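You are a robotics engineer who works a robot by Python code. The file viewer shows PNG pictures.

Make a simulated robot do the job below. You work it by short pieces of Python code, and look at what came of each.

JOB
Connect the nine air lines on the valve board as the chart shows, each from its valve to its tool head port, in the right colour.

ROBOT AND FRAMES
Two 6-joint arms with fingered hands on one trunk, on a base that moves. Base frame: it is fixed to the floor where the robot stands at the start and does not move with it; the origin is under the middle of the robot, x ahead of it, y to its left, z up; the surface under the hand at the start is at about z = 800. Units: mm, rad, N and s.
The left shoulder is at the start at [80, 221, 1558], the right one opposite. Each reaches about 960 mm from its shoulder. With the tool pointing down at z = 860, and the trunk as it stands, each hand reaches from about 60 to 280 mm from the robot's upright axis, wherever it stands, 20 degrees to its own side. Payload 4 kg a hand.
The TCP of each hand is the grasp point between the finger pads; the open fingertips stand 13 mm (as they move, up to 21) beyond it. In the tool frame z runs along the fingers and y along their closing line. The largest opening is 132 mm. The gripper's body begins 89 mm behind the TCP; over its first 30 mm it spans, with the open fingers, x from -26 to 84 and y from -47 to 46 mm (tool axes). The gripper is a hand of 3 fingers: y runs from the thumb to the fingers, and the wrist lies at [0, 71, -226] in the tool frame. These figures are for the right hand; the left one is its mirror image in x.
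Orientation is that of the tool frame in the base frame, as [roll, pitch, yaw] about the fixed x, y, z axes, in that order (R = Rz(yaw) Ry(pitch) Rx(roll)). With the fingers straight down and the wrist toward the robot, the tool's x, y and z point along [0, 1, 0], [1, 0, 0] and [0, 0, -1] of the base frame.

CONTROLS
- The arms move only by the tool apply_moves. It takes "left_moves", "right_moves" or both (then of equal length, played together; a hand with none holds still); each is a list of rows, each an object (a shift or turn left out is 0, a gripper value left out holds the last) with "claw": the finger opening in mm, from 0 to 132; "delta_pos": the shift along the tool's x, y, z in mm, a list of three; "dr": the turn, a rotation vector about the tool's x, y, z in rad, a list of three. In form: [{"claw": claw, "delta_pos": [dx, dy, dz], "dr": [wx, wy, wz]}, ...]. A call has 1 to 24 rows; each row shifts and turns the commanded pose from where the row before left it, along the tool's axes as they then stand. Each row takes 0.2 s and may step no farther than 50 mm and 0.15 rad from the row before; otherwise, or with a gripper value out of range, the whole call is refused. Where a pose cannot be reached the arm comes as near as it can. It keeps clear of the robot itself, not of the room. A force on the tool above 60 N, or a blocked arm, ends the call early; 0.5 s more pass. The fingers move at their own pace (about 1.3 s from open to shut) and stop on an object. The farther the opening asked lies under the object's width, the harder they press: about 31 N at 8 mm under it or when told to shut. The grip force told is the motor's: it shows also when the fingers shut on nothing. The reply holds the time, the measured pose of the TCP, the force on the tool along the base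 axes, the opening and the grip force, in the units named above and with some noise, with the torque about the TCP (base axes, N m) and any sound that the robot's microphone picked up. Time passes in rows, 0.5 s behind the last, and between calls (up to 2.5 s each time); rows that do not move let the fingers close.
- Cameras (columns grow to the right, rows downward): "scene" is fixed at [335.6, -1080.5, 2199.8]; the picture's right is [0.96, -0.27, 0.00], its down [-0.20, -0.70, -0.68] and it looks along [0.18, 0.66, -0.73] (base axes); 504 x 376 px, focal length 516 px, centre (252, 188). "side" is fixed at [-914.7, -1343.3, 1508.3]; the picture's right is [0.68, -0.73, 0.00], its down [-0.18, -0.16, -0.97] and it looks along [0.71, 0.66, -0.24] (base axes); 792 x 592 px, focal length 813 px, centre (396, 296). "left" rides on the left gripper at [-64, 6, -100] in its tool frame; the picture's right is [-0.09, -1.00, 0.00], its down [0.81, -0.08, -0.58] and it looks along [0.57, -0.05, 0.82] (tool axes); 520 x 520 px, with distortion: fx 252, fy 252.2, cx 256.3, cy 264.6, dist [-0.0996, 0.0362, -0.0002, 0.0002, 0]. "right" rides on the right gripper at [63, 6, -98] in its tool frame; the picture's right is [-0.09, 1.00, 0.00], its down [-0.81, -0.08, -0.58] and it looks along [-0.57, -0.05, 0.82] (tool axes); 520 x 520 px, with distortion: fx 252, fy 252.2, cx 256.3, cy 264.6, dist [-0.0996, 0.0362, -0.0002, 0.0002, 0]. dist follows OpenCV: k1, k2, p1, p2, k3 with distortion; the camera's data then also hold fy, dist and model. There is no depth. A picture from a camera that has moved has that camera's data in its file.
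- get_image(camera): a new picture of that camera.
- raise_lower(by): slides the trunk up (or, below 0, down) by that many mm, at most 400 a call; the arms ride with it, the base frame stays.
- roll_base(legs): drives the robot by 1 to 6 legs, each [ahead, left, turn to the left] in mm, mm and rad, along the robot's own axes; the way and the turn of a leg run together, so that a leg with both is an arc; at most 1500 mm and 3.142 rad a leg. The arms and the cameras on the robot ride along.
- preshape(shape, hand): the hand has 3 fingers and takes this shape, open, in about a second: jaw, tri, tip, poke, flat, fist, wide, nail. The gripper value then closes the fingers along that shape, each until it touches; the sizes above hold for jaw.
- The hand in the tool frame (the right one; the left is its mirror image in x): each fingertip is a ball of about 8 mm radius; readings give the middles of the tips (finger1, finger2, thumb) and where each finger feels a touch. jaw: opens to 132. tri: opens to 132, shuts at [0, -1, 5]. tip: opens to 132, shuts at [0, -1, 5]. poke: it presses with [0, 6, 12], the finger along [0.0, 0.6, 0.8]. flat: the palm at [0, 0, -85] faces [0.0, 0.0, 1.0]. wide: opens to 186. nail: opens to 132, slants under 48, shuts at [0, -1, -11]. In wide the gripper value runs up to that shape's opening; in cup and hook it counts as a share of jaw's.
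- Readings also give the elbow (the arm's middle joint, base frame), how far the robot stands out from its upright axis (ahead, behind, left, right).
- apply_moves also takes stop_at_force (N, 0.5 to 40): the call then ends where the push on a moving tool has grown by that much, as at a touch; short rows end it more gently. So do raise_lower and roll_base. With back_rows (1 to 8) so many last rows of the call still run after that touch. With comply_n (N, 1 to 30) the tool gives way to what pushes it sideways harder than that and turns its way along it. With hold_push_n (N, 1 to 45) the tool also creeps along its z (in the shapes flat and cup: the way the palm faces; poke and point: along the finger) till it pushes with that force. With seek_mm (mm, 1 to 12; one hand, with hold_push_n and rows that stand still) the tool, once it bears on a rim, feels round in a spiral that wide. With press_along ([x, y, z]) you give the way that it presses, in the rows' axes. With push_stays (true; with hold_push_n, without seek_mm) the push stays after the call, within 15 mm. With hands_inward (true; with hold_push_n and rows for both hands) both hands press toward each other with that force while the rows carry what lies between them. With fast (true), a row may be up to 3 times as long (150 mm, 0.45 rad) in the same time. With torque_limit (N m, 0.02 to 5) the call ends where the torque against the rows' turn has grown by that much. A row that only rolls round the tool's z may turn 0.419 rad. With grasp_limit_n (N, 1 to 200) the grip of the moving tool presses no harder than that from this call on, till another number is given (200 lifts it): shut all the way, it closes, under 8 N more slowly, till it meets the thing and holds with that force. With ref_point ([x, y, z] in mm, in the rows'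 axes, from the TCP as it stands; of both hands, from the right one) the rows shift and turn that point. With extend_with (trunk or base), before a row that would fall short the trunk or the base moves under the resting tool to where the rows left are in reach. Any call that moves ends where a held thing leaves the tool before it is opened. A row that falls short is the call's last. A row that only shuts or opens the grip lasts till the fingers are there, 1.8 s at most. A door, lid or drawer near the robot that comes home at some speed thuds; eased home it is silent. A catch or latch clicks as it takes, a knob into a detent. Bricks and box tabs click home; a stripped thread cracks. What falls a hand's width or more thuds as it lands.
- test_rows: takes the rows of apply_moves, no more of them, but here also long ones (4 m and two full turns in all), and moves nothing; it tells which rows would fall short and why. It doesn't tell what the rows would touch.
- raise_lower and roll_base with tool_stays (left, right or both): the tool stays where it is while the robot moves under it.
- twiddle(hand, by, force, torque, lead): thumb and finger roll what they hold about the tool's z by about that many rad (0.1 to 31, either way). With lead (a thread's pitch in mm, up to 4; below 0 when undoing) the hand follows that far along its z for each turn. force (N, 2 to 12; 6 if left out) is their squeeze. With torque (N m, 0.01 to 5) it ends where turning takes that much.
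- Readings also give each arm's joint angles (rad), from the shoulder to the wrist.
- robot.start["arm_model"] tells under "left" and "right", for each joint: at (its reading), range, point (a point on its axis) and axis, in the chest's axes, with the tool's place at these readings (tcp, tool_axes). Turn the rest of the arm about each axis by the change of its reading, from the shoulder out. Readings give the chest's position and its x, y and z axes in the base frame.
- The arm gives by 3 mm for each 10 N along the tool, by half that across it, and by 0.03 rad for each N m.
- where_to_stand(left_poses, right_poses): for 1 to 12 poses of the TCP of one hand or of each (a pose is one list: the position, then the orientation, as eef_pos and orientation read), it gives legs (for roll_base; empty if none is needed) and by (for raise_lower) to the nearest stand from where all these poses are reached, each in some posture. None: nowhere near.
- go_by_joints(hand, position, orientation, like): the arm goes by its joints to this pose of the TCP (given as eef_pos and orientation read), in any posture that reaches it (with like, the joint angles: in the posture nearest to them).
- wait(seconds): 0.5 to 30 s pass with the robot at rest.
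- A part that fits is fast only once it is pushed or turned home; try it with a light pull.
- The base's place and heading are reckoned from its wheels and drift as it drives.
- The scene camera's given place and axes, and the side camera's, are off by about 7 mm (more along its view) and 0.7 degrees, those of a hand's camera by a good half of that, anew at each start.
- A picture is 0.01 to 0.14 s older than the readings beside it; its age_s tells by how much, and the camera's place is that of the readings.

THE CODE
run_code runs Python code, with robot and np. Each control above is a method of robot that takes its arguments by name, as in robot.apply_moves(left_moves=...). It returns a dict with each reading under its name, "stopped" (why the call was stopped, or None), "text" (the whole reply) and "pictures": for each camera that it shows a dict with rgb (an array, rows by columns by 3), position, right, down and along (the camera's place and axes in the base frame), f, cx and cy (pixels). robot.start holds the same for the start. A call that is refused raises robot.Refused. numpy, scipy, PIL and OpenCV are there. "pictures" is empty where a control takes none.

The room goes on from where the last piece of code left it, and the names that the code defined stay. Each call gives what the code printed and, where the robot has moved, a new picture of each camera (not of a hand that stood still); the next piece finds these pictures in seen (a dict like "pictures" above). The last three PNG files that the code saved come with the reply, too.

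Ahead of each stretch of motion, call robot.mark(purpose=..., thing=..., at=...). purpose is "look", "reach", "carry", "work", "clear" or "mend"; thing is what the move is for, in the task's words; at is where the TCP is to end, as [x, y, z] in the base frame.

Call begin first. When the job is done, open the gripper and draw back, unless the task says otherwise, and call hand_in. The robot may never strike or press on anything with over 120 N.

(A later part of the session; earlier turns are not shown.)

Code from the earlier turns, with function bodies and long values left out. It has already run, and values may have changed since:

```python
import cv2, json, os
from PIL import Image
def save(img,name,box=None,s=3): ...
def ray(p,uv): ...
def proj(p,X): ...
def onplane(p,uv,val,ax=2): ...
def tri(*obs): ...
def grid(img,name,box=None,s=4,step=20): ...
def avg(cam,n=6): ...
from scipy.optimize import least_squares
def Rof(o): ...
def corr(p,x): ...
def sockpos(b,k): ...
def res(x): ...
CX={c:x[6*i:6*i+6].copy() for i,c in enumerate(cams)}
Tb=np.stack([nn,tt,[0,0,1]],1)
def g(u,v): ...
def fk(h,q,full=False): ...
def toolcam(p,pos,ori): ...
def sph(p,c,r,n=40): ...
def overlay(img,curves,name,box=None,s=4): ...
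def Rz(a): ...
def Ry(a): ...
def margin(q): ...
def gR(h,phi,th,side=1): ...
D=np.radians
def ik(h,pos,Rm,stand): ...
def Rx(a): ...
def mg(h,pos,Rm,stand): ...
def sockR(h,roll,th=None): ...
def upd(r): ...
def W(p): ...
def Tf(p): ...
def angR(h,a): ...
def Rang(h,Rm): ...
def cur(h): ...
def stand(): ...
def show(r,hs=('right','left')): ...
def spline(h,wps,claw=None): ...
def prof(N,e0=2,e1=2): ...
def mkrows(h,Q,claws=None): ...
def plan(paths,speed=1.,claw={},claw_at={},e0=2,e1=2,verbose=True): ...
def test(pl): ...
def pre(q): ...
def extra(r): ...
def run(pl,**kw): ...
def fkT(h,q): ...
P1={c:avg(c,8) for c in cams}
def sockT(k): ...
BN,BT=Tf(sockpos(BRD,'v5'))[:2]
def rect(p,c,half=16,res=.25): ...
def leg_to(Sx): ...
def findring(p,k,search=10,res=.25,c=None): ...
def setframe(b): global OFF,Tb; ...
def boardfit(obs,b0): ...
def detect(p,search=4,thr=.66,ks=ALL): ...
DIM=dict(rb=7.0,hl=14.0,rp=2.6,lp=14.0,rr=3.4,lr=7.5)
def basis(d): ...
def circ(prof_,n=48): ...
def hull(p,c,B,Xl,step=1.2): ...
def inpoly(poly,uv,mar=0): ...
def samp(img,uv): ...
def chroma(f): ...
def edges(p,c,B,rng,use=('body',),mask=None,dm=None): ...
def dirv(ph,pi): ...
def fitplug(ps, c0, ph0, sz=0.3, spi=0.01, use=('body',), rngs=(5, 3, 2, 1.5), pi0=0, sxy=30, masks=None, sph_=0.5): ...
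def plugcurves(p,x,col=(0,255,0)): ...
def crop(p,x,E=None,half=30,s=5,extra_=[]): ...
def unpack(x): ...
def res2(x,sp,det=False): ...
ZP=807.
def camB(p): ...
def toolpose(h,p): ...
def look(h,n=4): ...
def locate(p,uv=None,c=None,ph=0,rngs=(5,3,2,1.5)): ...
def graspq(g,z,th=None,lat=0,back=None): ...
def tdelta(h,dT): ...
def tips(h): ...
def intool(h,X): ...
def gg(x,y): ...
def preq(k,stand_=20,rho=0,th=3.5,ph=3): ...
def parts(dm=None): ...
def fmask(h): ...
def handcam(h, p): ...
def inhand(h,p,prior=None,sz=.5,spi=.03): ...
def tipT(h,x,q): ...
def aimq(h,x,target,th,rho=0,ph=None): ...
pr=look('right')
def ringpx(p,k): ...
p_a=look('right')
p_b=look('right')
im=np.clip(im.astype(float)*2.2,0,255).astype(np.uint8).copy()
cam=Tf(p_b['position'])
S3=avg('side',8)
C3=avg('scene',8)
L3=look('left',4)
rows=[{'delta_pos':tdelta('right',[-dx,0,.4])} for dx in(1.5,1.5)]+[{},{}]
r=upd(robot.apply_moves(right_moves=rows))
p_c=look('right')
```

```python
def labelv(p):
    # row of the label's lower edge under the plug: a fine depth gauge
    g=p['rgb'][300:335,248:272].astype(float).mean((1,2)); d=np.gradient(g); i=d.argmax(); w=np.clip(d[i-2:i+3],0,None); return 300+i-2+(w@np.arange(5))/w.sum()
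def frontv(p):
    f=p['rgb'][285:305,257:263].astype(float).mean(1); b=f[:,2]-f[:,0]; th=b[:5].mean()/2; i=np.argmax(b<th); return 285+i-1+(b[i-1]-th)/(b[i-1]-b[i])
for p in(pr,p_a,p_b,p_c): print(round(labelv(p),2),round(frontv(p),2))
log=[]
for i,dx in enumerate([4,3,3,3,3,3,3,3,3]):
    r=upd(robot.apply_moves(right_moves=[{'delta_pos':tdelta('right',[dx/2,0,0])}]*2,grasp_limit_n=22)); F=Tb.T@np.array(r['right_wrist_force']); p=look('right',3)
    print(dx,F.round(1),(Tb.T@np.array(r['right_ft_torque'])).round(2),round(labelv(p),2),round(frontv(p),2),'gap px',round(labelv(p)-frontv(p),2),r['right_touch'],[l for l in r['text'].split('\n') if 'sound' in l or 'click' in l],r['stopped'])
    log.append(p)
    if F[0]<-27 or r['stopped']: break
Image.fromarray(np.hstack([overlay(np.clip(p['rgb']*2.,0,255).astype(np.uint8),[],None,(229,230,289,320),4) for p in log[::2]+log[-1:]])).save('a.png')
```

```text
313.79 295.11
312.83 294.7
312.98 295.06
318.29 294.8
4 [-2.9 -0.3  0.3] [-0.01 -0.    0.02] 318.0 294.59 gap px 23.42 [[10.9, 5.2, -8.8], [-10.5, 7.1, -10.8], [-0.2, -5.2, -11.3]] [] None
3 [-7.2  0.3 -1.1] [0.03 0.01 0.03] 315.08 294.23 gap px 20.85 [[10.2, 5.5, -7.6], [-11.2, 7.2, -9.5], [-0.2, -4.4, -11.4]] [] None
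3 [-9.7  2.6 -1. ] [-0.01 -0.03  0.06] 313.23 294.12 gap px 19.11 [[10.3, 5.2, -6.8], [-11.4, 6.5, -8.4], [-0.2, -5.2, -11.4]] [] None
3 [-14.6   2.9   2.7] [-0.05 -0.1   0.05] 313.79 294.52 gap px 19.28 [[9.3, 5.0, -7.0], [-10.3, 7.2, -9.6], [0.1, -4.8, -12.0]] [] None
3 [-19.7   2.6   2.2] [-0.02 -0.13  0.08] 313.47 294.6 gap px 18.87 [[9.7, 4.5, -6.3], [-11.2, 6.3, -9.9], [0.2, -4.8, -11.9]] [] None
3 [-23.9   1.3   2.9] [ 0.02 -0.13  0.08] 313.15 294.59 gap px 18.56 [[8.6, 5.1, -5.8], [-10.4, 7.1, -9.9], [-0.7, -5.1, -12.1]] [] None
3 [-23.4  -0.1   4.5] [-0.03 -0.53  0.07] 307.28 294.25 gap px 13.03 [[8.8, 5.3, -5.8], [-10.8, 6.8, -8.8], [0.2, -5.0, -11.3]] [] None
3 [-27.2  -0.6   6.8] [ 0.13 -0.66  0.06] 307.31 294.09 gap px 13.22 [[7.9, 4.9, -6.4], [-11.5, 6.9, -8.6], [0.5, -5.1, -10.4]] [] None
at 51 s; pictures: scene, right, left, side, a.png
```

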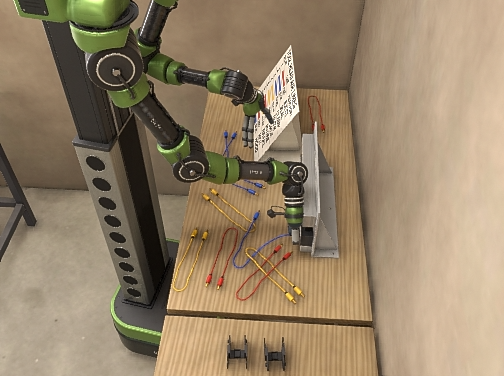

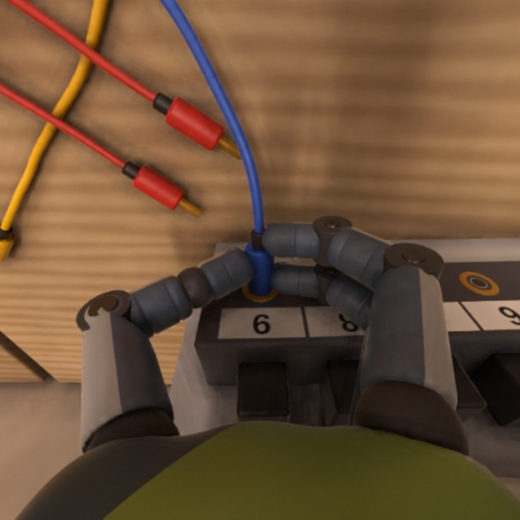

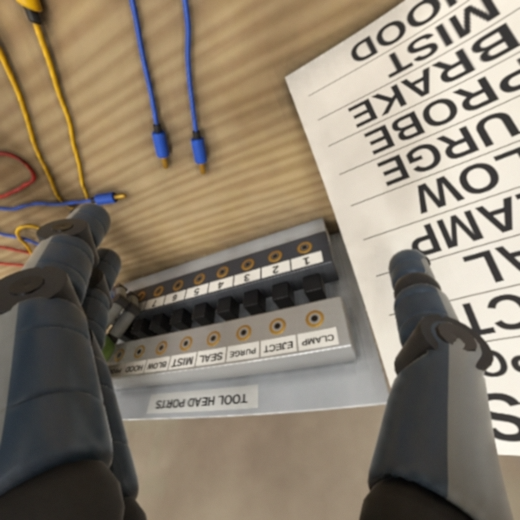

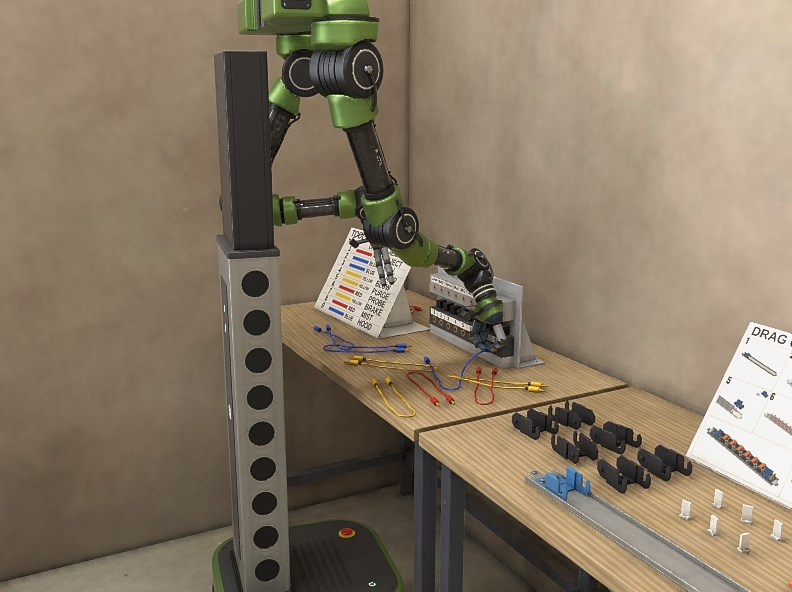

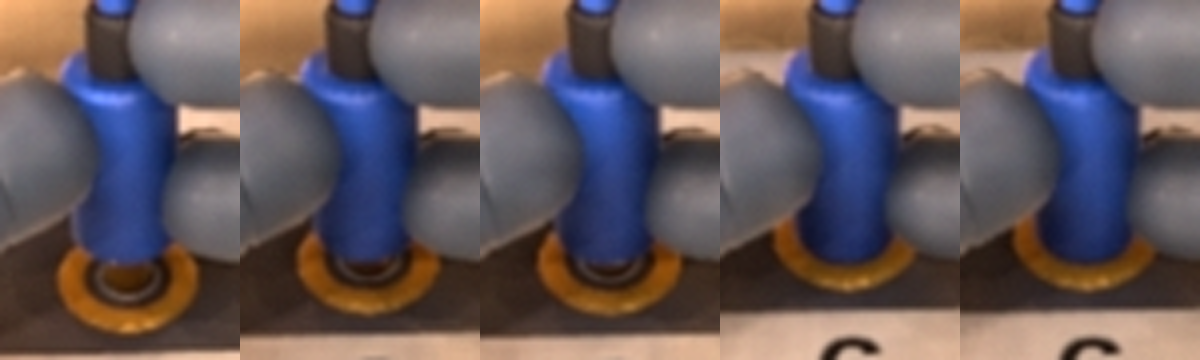

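```python
print(r['text'])
rows=[{'delta_pos':tdelta('right',[-dx,0,0])} for dx in(5,6,5,3,2)]+[{},{}]
r=upd(robot.apply_moves(right_moves=rows,grasp_limit_n=18)); extra(r); show(r,['right']); p=look('right'); print(cur('right'),round(labelv(p),2),round(frontv(p),2),'gap px',round(labelv(p)-frontv(p),2))
Image.fromarray(overlay(np.clip(p['rgb']*2.,0,255).astype(np.uint8),[],None,(229,230,289,320),4)).save('a.png')
```

```text
clock: 50.6
left_eef_pos: [740.9, 226.1, 999.5]
left_orientation: [-3.141, -0.25, -0.862]
left_wrist_force: [0.3, 0.1, 0.0]
left_ft_torque: [0.03, -0.05, -0.01]
left_grip_width: 132.1
left_gripper_force: 0.0
left_shape: jaw
left_fingertips: [[-12.6, 73.8, 5.3], [12.2, 74.4, 5.1], [-0.3, -74.5, 4.4]]
left_joint angles: [-0.18, -0.607, 0.0, 2.257, -0.665, -1.335, -1.593]
left_elbow: [387.4, 441.5, 1229.0]
right_eef_pos: [756.1, -127.5, 841.5]
right_orientation: [-3.14, 0.068, 2.882]
right_wrist_force: [-25.8, 8.5, 6.8]
right_ft_torque: [-0.1, -0.67, 0.06]
right_grip_width: 8.1
right_gripper_force: 12.5
right_shape: nail
right_fingertips: [[11.9, 11.2, -11.2], [-11.9, 12.1, -10.3], [-0.3, -10.8, -14.6]]
right_touch: [[7.9, 4.9, -6.4], [-11.5, 6.9, -8.6], [0.5, -5.1, -10.4]]
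right_joint angles: [-0.522, 0.272, 0.0, 0.979, -0.693, -1.447, -1.122]
right_elbow: [447.8, -60.1, 1204.4]
right joints allow a turn about the tool's z of: [4.538, -1.571]
trunk travel left (down, up): [-811.0, 29.0]
robot x, y, heading: [354.2, 173.8, -0.517]
stands out: [538.0, 290.0, 322.0, 319.0]
chest position: [348.0, 174.1, 1557.5]
chest axes: [[0.8706, -0.4921, 0.0028], [0.4921, 0.8706, 0.0002], [-0.0025, 0.0012, 1.0]]
  > left_mean force: [0.25, 0.37, -0.02]
  > right_mean force: [4.29, -2.83, 3.1]
  > right_touch: [[11.8, 3.9, -8.6], [-11.1, 6.6, -8.4], [0.1, -6.1, -9.1]]
  > right joints allow a turn about the tool's z of: [4.538, -1.571]
t 52.1 stopped: None
  right [763.5 134.6 842.1   4.7   3.8   0.1] F [ 5.764 -0.39   1.5  ] w 7.1 gf 5.1 [[11.9, 11.2, -11.2], [-12.1, 10.5, -11.4], [-0.3, -12.0, -11.7]] q [-0.527, 0.246, 0.0, 1.031, -0.688, -1.466, -1.133]
   left_mean force [0.25, 0.37, -0.02]
   right_mean force [4.29, -2.83, 3.1]
   right_touch [[11.8, 3.9, -8.6], [-11.1, 6.6, -8.4], [0.1, -6.1, -9.1]]
[763.75  133.92  841.055   4.773   3.7     0.138] 306.98 293.85 gap px 13.13
at 52 s; pictures: scene, left, side, a.png
```

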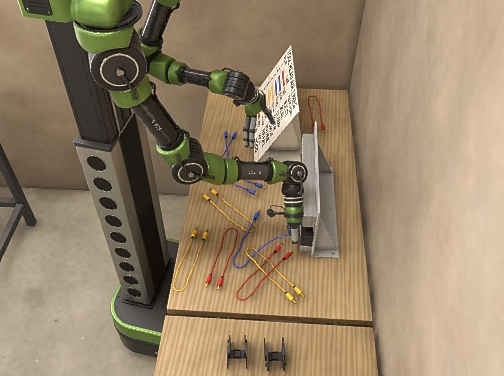

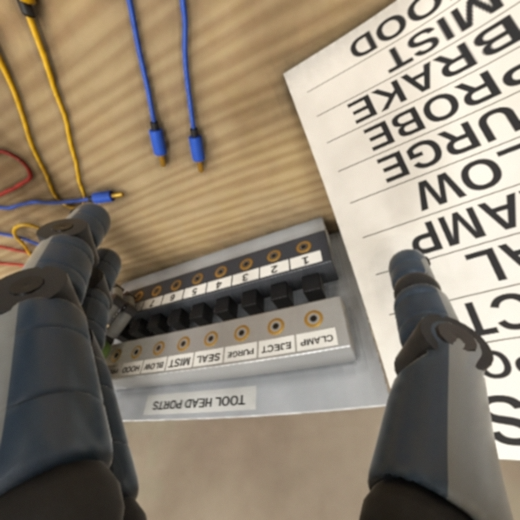

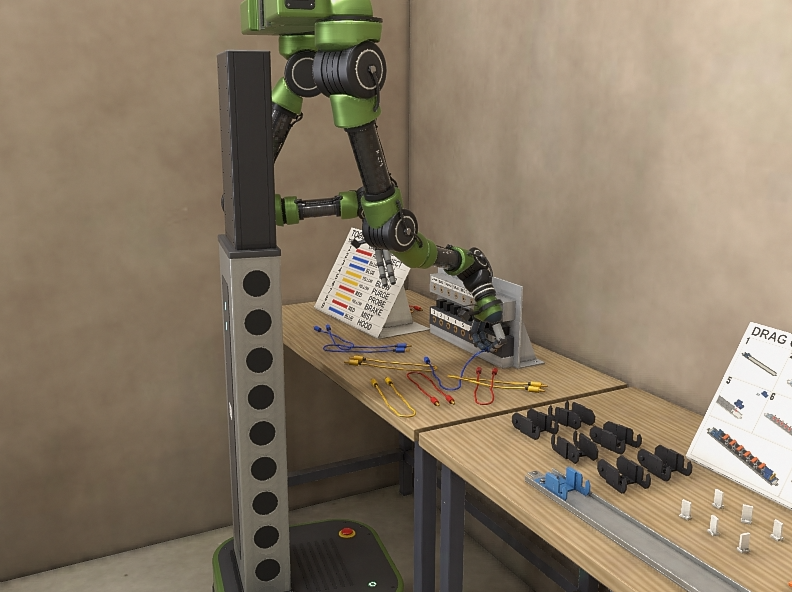

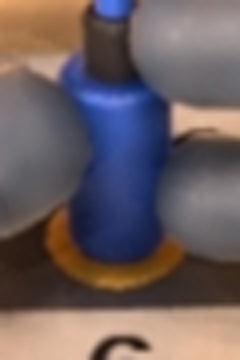

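```python
GTH=4.; BACK=8.5
def release_to(h,wps,nxt,claw=22,speed=.8,other={},**kw):
    c=cur(h)
    robot.mark(purpose='clear',thing='air line plug',at=W(c[:3]+[-10,0,35]).tolist())
    r=upd(robot.apply_moves(**{h+'_moves':[{'claw':claw,'delta_pos':tdelta(h,[2,0,0])}]})); 
    if r['stopped']: extra(r)
    up=np.array([0,-np.sin(D(c[5])),np.cos(D(c[5]))])
    w=[np.r_[c[:3]+[-7,0,0]+22*up,c[3:]]]+list(wps)
    robot.mark(purpose='reach',thing=nxt,at=W(w[-1][:3]).tolist())
    return run(plan({h:w,**other},speed=speed,e0=2,e1=3,**kw))
def hoverq(g,z=850): return graspq(np.array([g[0],g[1],ZP,g[2]]),z,th=GTH)
r=release_to('right',[np.r_[735,120,872,20,4,0],hoverq((711,101,55),858)],'red air line plug'); show(r,['right']); pr=look('right')
g_,x,er,ne=locate(pr,c=(711,101),ph=55,rngs=(8,5,3,2,1.5)); print(g_,er,ne)
overlay(pr['rgb'],plugcurves(pr,x),'a.png',(60,60,460,400),2.5);
```

```text
right rows 11 margins [0.51, 0.48, 0.54, 0.61, 0.68, 0.76, 0.85, 0.94, 1.01, 1.0, 0.97]
  > right joints allow a turn about the tool's z of: [5.411, -0.524]
t 55.7 stopped: None
  right [705.6  93.7 856.9  55.1   4.4  -0.2] F [ 0.222 -0.027 -0.6  ] w 22.6 gf 0.1 [[11.7, 19.2, -10.7], [-11.8, 19.9, -11.6], [-0.4, -20.1, -12.2]] q [-0.403, -0.124, 0.0, 1.515, -0.588, -0.925, -2.026]
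[712.513 101.891 806.996  54.413] 0.47143234319887145 70
at 56 s; pictures: scene, right, side, a.png
```

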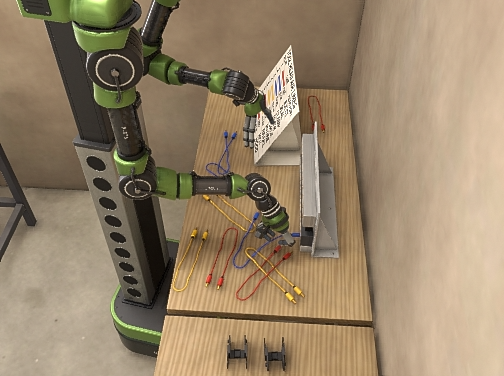

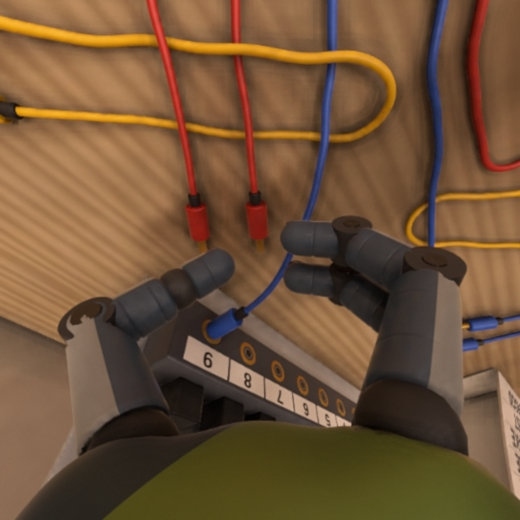

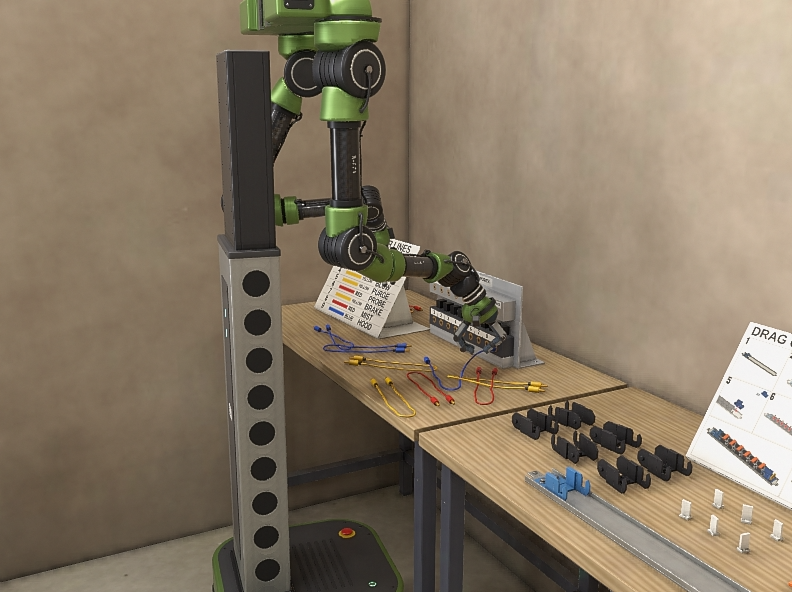

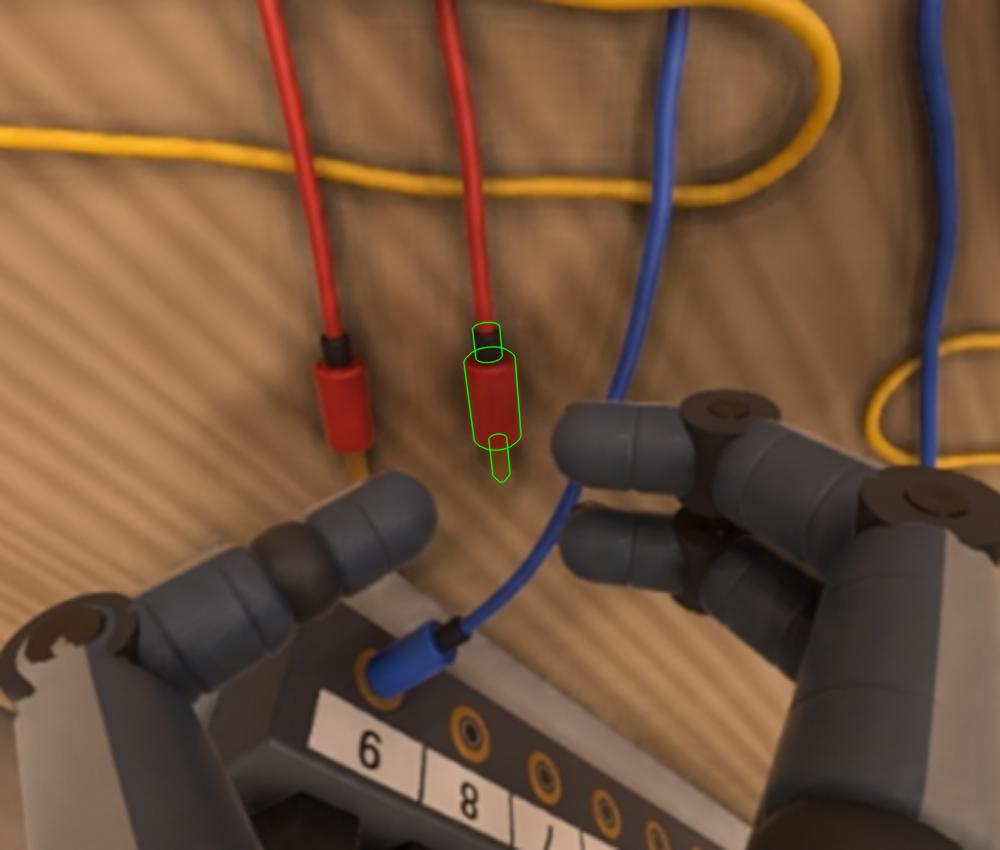

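```python
def view(p,box=(209,220,309,320),s=4,gain=1.4): return overlay(np.clip(p['rgb']*gain,0,255).astype(np.uint8),[],None,box,s)
def grasp(h,g,via_lat=0,lat=0,via=None):
    q=graspq(g,803.5,th=GTH,lat=lat); w=graspq(g,822,th=GTH,lat=via_lat+lat) if via is None else via
    r=run(plan({h:[w,q]},speed=.4,e0=1,e1=3,verbose=False))
    p=look(h); g2,x,er,ne=locate(p,c=g,ph=g[3],rngs=(5,3,2,1.5)); c=cur(h); q2=graspq(g2,c[2],lat=lat); dq=q2[:3]-c[:3]
    F=Tb.T@np.array(r[h+'_wrist_force']); print('down',c.round(1),'plug',g2.round(1),round(er,2),ne,'fix',dq.round(1),'F',F.round(1),r.get(h+'_touch'))
    im1=crop(p,x,half=50,s=4,extra_=tips(h))
    if r['stopped'] or np.abs(dq).max()>4 or abs(g2[3]-c[3]-360*round((g2[3]-c[3])/360))>6 or F[2]>3:
        Image.fromarray(im1).save('a.png'); print('CHECK'); return False
    return pinch(h,dq,im1)
def pinch(h,dq=(0,0,0),im1=None):
    r=upd(robot.apply_moves(**{h+'_moves':[{'delta_pos':tdelta(h,np.array(dq)+[0,0,-2])},{},{},{},{'claw':0},{},{}]},hold_push_n=3,grasp_limit_n=7))
    p=look(h); print('shut',cur(h).round(1),'w',r[h+'_grip_width'],'gf',r[h+'_gripper_force'],'F',r[h+'_wrist_force'],r[h+'_fingertips'],r.get(h+'_touch'),r['stopped'])
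    Image.fromarray(np.hstack([im1,view(p)]) if im1 is not None else view(p)).save('a.png')
    return 5<r[h+'_grip_width']<12 and cur(h)[2]<801
ok=grasp('right',g_,via_lat=-6); print(ok)
```

```text
> right joints allow a turn about the tool's z of: [5.411, -0.524]
down [706.3  96.5 804.2  54.5   4.2   0. ] plug [712.  103.2 807.   54.3] 0.85 89 fix [ 0.7 -0.2  0. ] F [ 0.1 -0.4  0.2] None
shut [706.5  94.9 802.   54.5   4.1  -0.1] w 6.0 gf 5.4 F [-0.5, 0.3, 3.5] [[11.9, 8.8, -10.9], [-11.5, 10.9, -10.7], [0.1, -12.3, -12.3]] [[9.7, 3.3, -7.3], [-9.3, 5.7, -4.8], [-0.3, -6.7, -7.5]] None
False
at 60 s; pictures: scene, right, side, a.png
```

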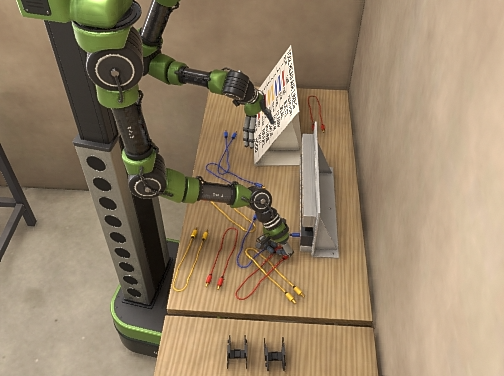

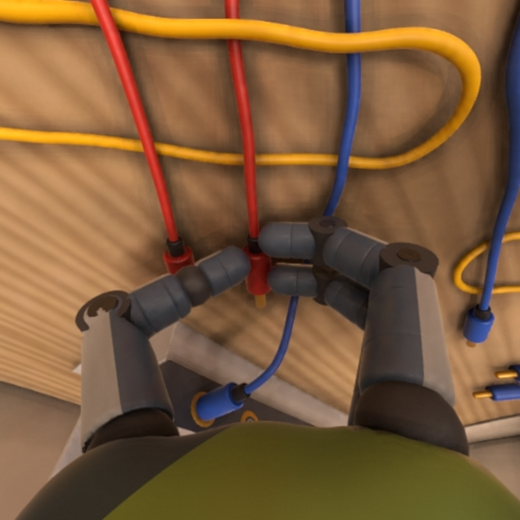

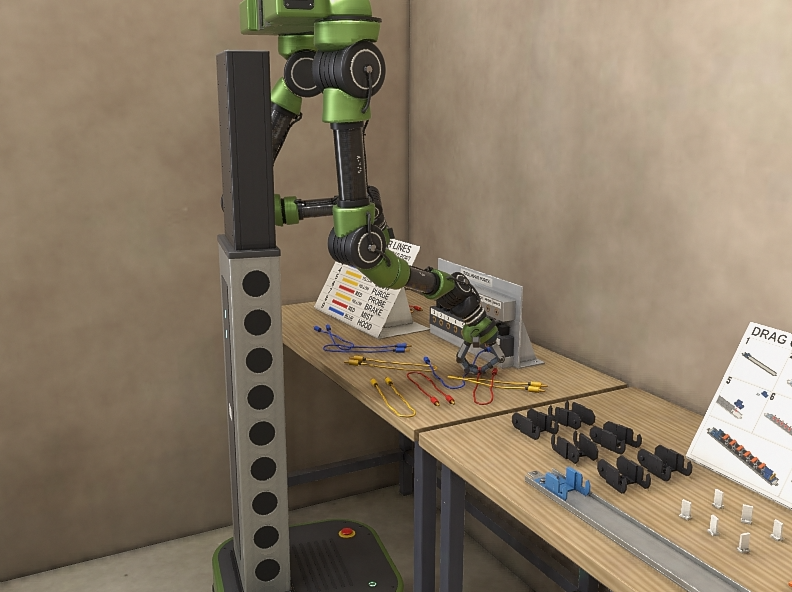

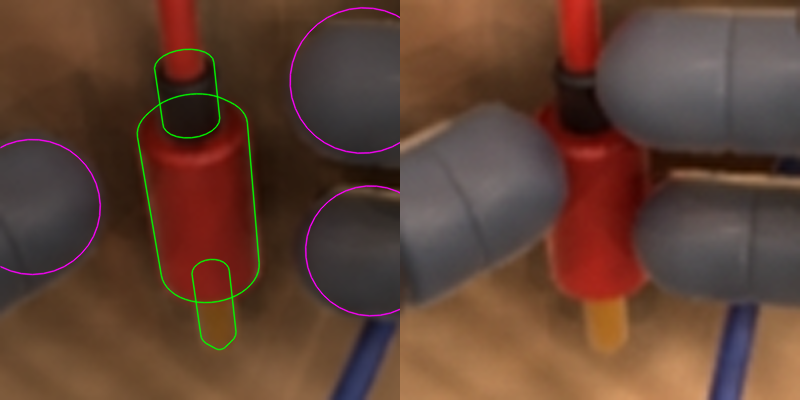

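```python
robot.mark(purpose='mend',thing='red air line plug',at=W([706,95,798]).tolist())
r=upd(robot.apply_moves(right_moves=[{'claw':15},{},{},{},{},{}],hold_push_n=7)); extra(r); show(r,['right']); p1=look('right'); print(cur('right'))
r=upd(robot.apply_moves(right_moves=[{'claw':0},{},{}],hold_push_n=5,grasp_limit_n=7)); extra(r); show(r,['right']); p=look('right'); print(cur('right'))
Image.fromarray(np.hstack([view(p1,(209,200,349,320)),view(p,(209,200,349,320))])).save('a.png')
```

```text
> left_mean force: [0.15, -0.26, -0.02]
  > right_mean force: [0.81, -0.75, 3.26]
  > right_touch: [-, -, [4.6, -14.1, -2.1]]
  > right joints allow a turn about the tool's z of: [5.411, -0.524]
t 62.1 stopped: None
  right [709.1  96.2 799.   54.5   4.    0.1] F [ 0.04 -0.41  5.1 ] w 14.9 gf 0.0 [[12.2, 15.5, -11.6], [-12.2, 15.4, -9.9], [-0.3, -15.7, -12.9]] q [-0.407, -0.044, 0.0, 1.248, -0.686, -0.785, -1.871]
   left_mean force [0.15, -0.26, -0.02]
   right_mean force [0.81, -0.75, 3.26]
   right_touch [None, None, [4.6, -14.1, -2.1]]
[708.268  95.672 797.888  54.574   3.812   0.175]
  > left_mean force: [0.36, -0.08, -0.23]
  > right_mean force: [0.83, -1.18, 5.16]
  > right_touch: [[10.1, 5.4, -11.2], [-11.0, 5.4, -10.0], [1.4, -7.9, -8.6]]
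  > right joints allow a turn about the tool's z of: [5.411, -0.524]
t 63.4 stopped: None
  right [708.8  96.  798.9  54.6   3.8   0. ] F [ 0.444 -0.054  2.2  ] w 9.0 gf 7.1 [[11.9, 10.8, -10.4], [-11.8, 12.7, -10.5], [-0.1, -13.9, -13.5]] q [-0.407, -0.044, 0.0, 1.248, -0.684, -0.787, -1.874]
   left_mean force [0.36, -0.08, -0.23]
   right_mean force [0.83, -1.18, 5.16]
   right_touch [[10.1, 5.4, -11.2], [-11.0, 5.4, -10.0], [1.4, -7.9, -8.6]]
[708.04   95.431 797.707  54.608   3.744   0.158]
at 63 s; pictures: scene, right, side, a.png
```

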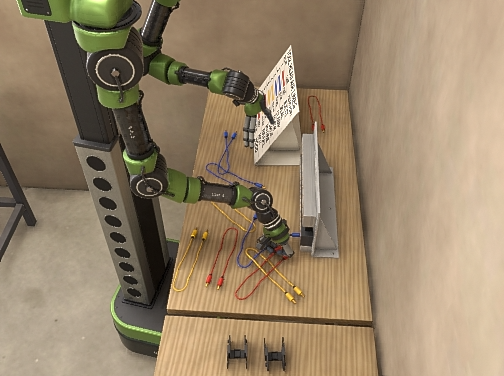

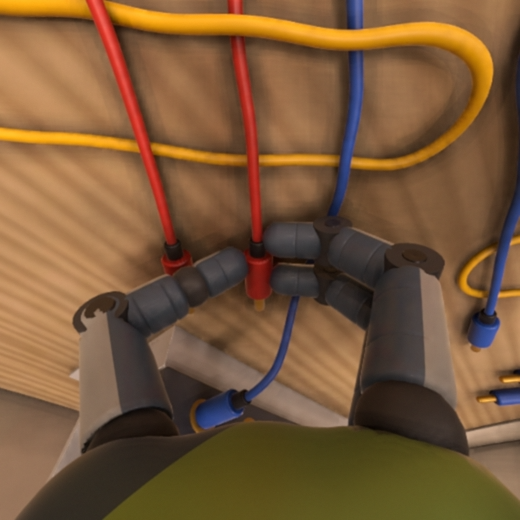

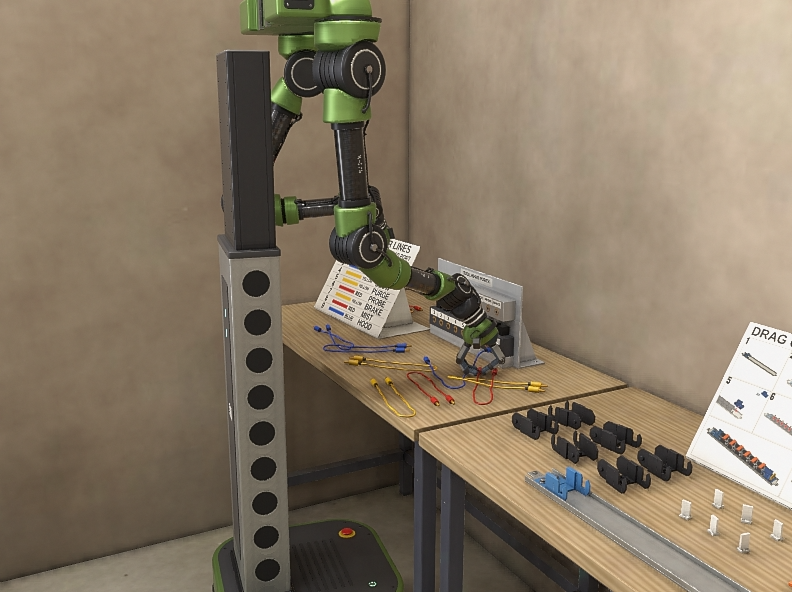

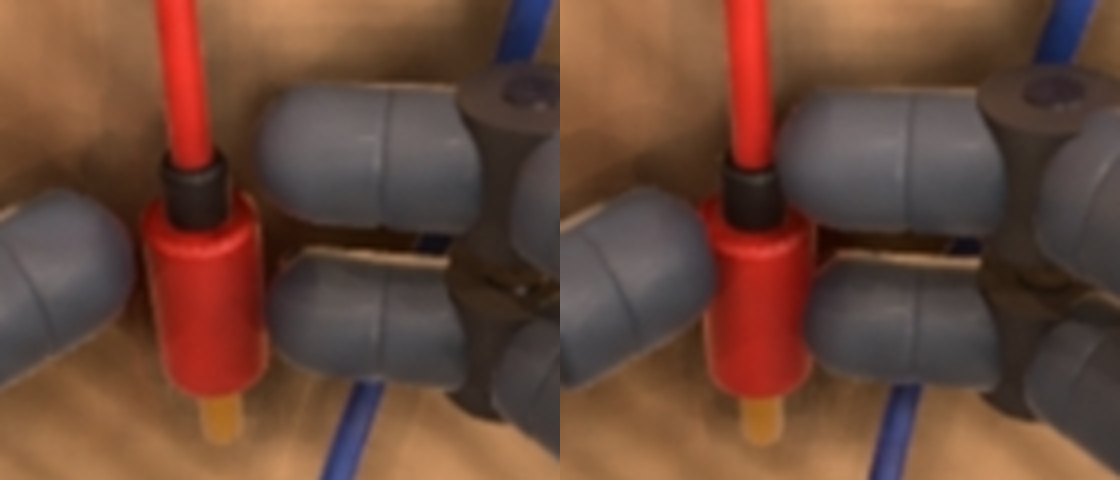

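```python
DIM.update(rb=6.7,lr=7.3)
def preq(k,stand_=20,rho=0,th=6,ph=4,h='right'):
    s=sockT(k); o=Rx(D(rho))@np.array([0,0,8.5+35*D(th-GTH)])
    return np.array([s[0]-36-stand_,s[1]-o[1],s[2]-o[2],ph if h=='right' else -ph,th,rho])
def boardd(p,k0,thr=.7):
    # the board's shift against its reckoned place, from all rings in view
    dd=detect(p,4,thr); ob=[(k,v[0]) for k,v in dd.items()]
    def f(y): return np.concatenate([(proj(p,W(sockT(k)+y))-uv)/(.2 if k==k0 else .5) for k,uv in ob]+[y/1.2])
    y=least_squares(f,np.zeros(3),loss='soft_l1').x
    if k0 in dd:
        d,sc,uv=findring(p,k0,3,c=sockT(k0)+y); y=y+d
    return y,{k:round(v[1],2) for k,v in dd.items()}
def measure(h,k):
    p=look(h); sg=1 if h=='right' else -1
    x,er,qc,pts=inhand(h,p,prior=np.array([7.5,-1*sg,8.3,D(-4*sg),D(-GTH+1.5)]),sz=.15,spi=.015)
    y,dd=boardd(p,k); c=cur(h); tip=tipT(h,x,c); tg=sockT(k)+y
    print('pose',c.round(1),'plug in hand',x[:3].round(1),np.degrees(x[3:]).round(1),round(er,2),len(pts),'board',y.round(1),dd,'tip-socket',(tip-tg).round(1))
    ring=proj(p,np.array([W(tg+[0,9.5*np.cos(a),9.5*np.sin(a)]) for a in np.linspace(0,6.29,30)]))
    Image.fromarray(overlay(np.clip(p['rgb']*1.3,0,255).astype(np.uint8),plugcurves(qc,x)+pts+[(ring,(0,255,255))],None,(200,215,320,375),4)).save('a.png')
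    return x,tg,p
def carry(h,k,wps,name,rho=0,th=6,speed=.75,other={},**kw):
    c=cur(h); q=preq(k,rho=rho,th=th,h=h)
    robot.mark(purpose='carry',thing=name,at=W(q[:3]+[37,0,0]).tolist())
    r=run(plan({h:[c+[0,0,20,0,0,0]]+list(wps)+[q],**other},speed=speed,e0=4,e1=3,**kw)); print('w',r[h+'_grip_width'],'gf',r[h+'_gripper_force'],'F',r[h+'_wrist_force'],r['stopped'])
    return measure(h,k) if not r['stopped'] else None
M=carry('right','v8',[np.r_[706,135,858,30,5,0]],'red air line plug to valve 8')
```

```text
right rows 13 margins [0.93, 0.99, 1.05, 1.01, 0.91, 0.81, 0.73, 0.65, 0.59, 0.53, 0.5, 0.48, 0.48]
  > right_touch: [[11.3, 4.6, -9.2], [-11.2, 6.3, -9.6], [0.0, -7.3, -11.2]]
  > right joints allow a turn about the tool's z of: [4.363, -1.745]
w 8.5 gf 7.1 F [0.0, 0.3, 0.0] None
pose [725.3 170.6 840.6   3.8   6.3  -0.1] plug in hand [ 9.4 -1.1  8.3] [-3.7 -0.3] 0.32 71 board [-0.3 -0.4  0.6] {'v7': np.float64(0.88), 'v8': np.float64(0.88)} tip-socket [-21.1  -1.6   2.1]
at 68 s; pictures: scene, right, side, a.png
```

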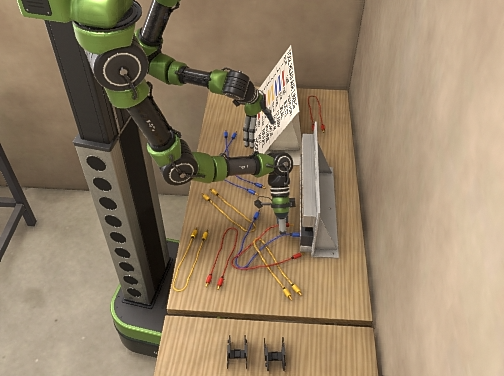

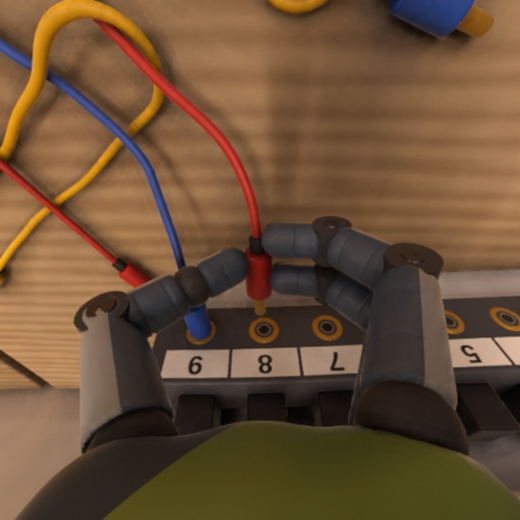

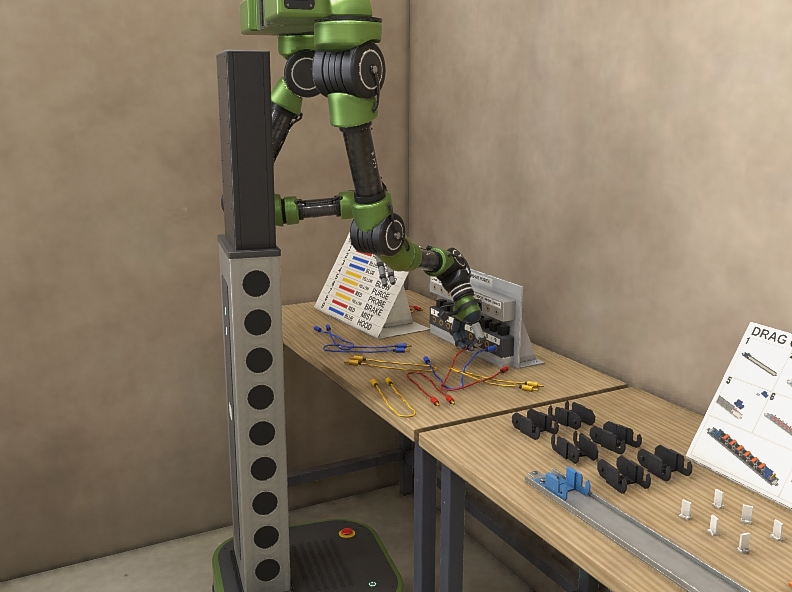

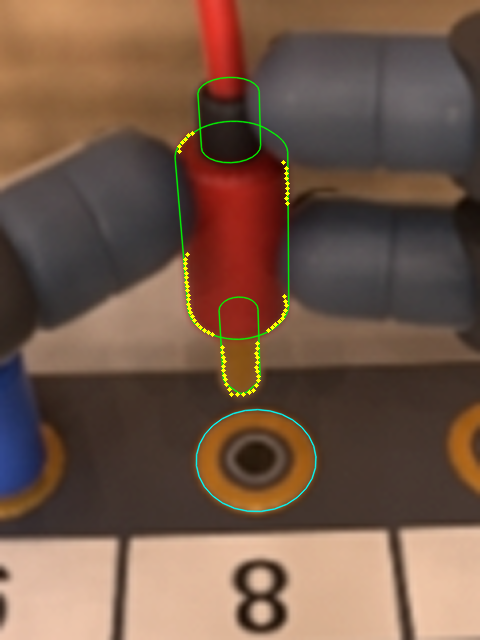

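```python
pM=M[2]
for lp in(15,16,16.5,17):
    DIM['lp']=lp
    for nm,pp in(('table',p),('held',pM)):
        x,er,qc,pts=inhand('right',pp,prior=np.array([7.5,-1,8.5,D(-4),D(-3)]),sz=.15,spi=.1); print(lp,nm,x[:3].round(1),np.degrees(x[3:]).round(1),round(er,2),(x[:3]+(13+lp)*dirv(*x[3:])).round(1))
# side-on views of a pin
ims=[]
for pp,c,ph in((L3,(634.6,248),77),(pr,(634.6,248),77),(corr(P1['right'],CX['right']),None,None)):
    if c is None: continue
DIM['lp']=15
g2,x,er,ne=locate(L3,c=(634.6,248),ph=77); ims.append(crop(L3,x,half=24,s=10))
g2,x,er,ne=locate(L3,c=(636,384),ph=-25); ims.append(crop(L3,x,half=24,s=10))
Image.fromarray(np.hstack(ims)).save('a.png')
```

```text
15 table [ 8.9 -1.2  8.5] [-4.5 -4.7] 0.49 [36.7 -3.4  6.2]
15 held [ 9.1 -1.1  8.4] [-3.9  0.3] 0.33 [37.  -3.   8.6]
16 table [ 8.9 -1.2  8.5] [-4.5 -6.1] 0.62 [37.6 -3.4  5.4]
16 held [ 9.2 -1.1  8.5] [-3.9 -1.5] 0.32 [38.1 -3.1  7.7]
16.5 table [ 8.9 -1.2  8.5] [-4.5 -7.1] 0.65 [38.1 -3.5  4.9]
16.5 held [ 9.2 -1.2  8.5] [-3.8 -2.5] 0.26 [38.6 -3.1  7.2]
17 table [ 9.  -1.3  8.5] [-4.2 -7.7] 0.7 [38.6 -3.5  4.5]
17 held [ 9.3 -1.2  8.5] [-3.8 -3.3] 0.29 [39.2 -3.1  6.7]
at 68 s; pictures: a.png
```

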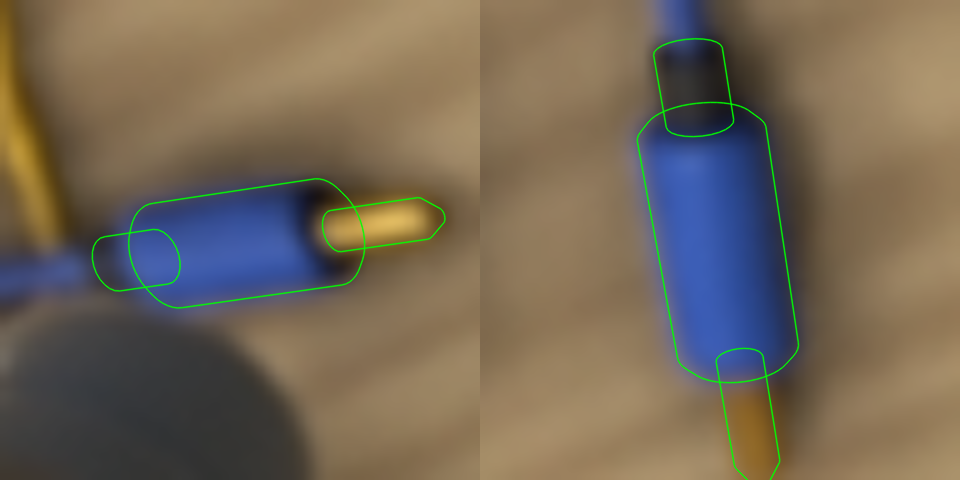

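```python
DIM['lp']=15.6
def tipT(h,x,q):
    return q[:3]+Rz(D(q[3]))@Rx(D(q[5]))@Ry(-D(q[4]))@(x[:3]+28.6*dirv(*x[3:]))
def aimq(h,x,target,th,rho=0):
    Rm=Rx(D(rho))@Ry(-D(th)); dloc=Rm@dirv(*x[3:]); ph=-np.degrees(np.arctan2(dloc[1],dloc[0]))
    q=np.array([0,0,0,ph,th,rho],float); q[:3]=target-tipT(h,x,q); return q
def align(h,x,tg,rho,th):
    # hand pose with the plug's tip at tg: yaw in the hand cancelled in the hand's own plane
    Rm=Rx(D(rho))@Ry(-D(th))@Rz(-x[3]); a=Rang(h,Rm@gR(h,0,0)); q=np.r_[0,0,0,a]; q[:3]=tg-tipT(h,x,q); return q
def feed(h,x,tg,rho=0,thf=6.,depth=10.):
    c=cur(h); th1=float(np.clip(-np.degrees(x[4]),2,6)); q1=align(h,x,tg+[-4,0,0],rho,th1)
    x2=x.copy(); x2[4]=-D(thf); x2[2]+= (x2[4]-x[4])*(x[0]+2); qf=align(h,x2,tg+[depth+3,0,0],rho,thf)
    Q=[c+(q1-c)*np.array([a]+[b]*5) for a,b in((.2,.35),(.48,.75),(.76,1),(1,1))]
    Q+=[q1+[d_,0,0,0,0,0] for d_ in(2.5,5,7.5,10.5)]; qa=Q[-1]; Q+=[qa+(qf-qa)*a for a in(.5,1)]
    robot.mark(purpose='work',thing='air line plug into its socket',at=W(qf[:3]+[7,0,0]).tolist())
    r=upd(robot.apply_moves(**{h+'_moves':mkrows(h,Q)},stop_at_force=10)); F=Tb.T@np.array(r[h+'_wrist_force']); p=look(h)
    print('fed',cur(h).round(1),'aim',qf.round(1),'F',F.round(1),'w',r[h+'_grip_width'],r['stopped'])
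    return r,p
x,er,qc,pts=inhand('right',pM,prior=np.array([7.5,-1,8.4,D(-4),D(-2)]),sz=.15,spi=.02); print(x[:3],np.degrees(x[3:]))
r,p=feed('right',x,M[1]); Image.fromarray(view(p,(219,230,299,330),5,1.8)).save('a.png')
```

```text
[ 9.266 -1.138  8.37 ] [-3.844 -1.111]
fed [753.6 173.  839.2   3.8   5.7  -0.4] aim [758.5 172.2 842.3   3.8   6.   -0.4] F [-10.1   2.    0.1] w 7.0 None
at 72 s; pictures: scene, right, side, a.png
```

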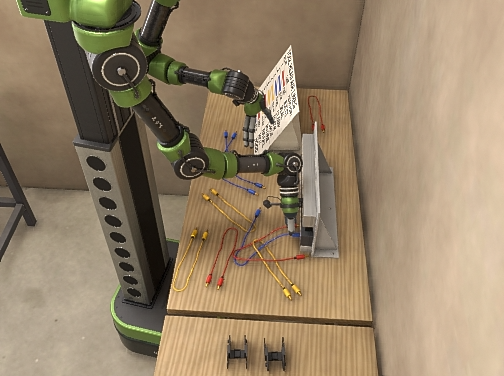

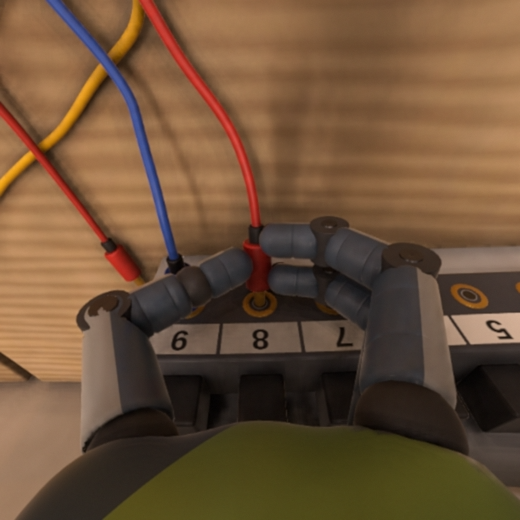

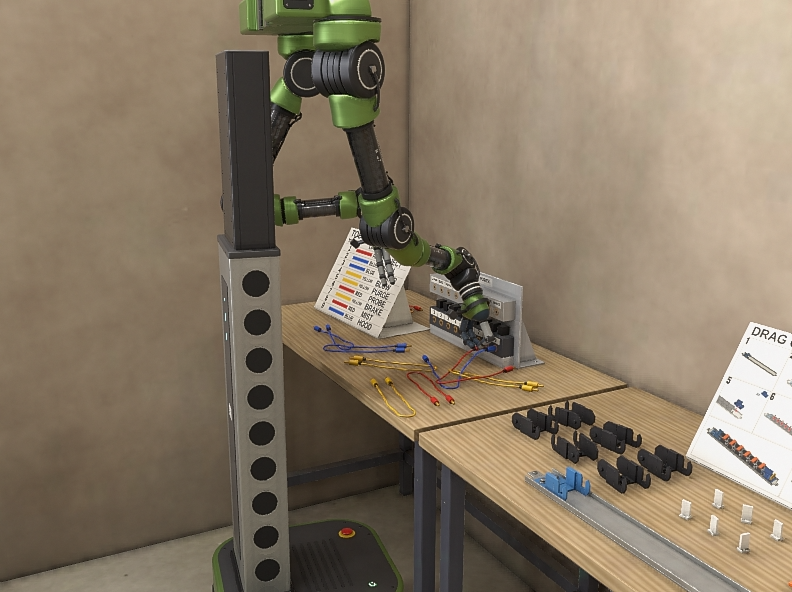

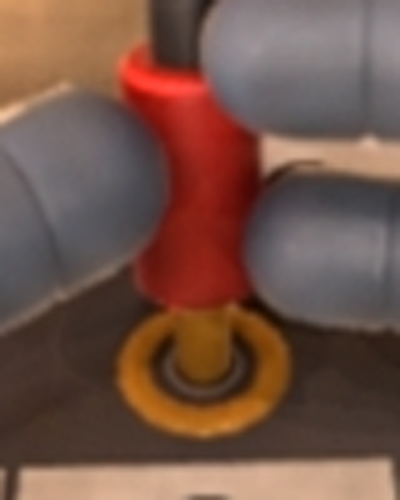

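```python
def gauge(p): 
    f=p['rgb'][280:308,256:264].astype(float).mean(1); return round(labelv(p),1)
print(r['right_touch'],r['right_fingertips'],r['right_gripper_force'],Tb.T@np.array(r['right_ft_torque']))
x,er,qc,pts=inhand('right',p,prior=np.array([5.7,-1,6,D(-4),D(0)]),sz=2,spi=.1); print(x[:3],np.degrees(x[3:]),er); p0=p
robot.mark(purpose='mend',thing='red air line plug into valve 8',at=W([757,172,843]).tolist())
r=upd(robot.apply_moves(right_moves=[{'delta_pos':tdelta('right',[-.5,0,1.25])}]*2+[{},{}])); extra(r); show(r,['right']); p=look('right'); print(cur('right'),gauge(p0),gauge(p))
Image.fromarray(np.hstack([view(q_,(219,220,299,330),5,1.8) for q_ in(pM,p0,p)])).save('a.png')
```

```text
[[8.4, 4.0, -4.1], [-8.6, 5.0, -5.4], [-1.4, -4.7, -9.2]] [[11.8, 9.1, -12.1], [-12.1, 10.8, -10.4], [0.0, -12.5, -12.9]] 7.5 [ 0.004 -0.041  0.04 ]
[ 5.689 -1.124  6.19 ] [-3.689  1.353] 0.38296337450594176
  > left_mean force: [-0.13, 0.08, -0.59]
  > right_mean force: [-9.29, 3.96, -1.67]
  > right_touch: [[9.4, 3.1, -4.0], [-7.8, 6.0, -3.7], [-1.4, -6.4, -7.3]]
  > right joints allow a turn about the tool's z of: [4.363, -1.745]
t 72.8 stopped: None
  right [754.2 173.6 841.3   4.    5.7  -0.3] F [-9.847  0.528 -1.2  ] w 5.5 gf 7.2 [[11.8, 9.2, -11.0], [-12.1, 10.8, -10.4], [0.2, -10.8, -13.0]] q [-0.625, 0.264, 0.0, 0.998, -0.681, -1.504, -1.019]
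   left_mean force [-0.13, 0.08, -0.59]
   right_mean force [-9.29, 3.96, -1.67]
   right_touch [[9.4, 3.1, -4.0], [-7.8, 6.0, -3.7], [-1.4, -6.4, -7.3]]
[753.725 173.379 842.526   3.911   5.584  -0.288] 322.4 319.2
at 73 s; pictures: scene, side, a.png
```

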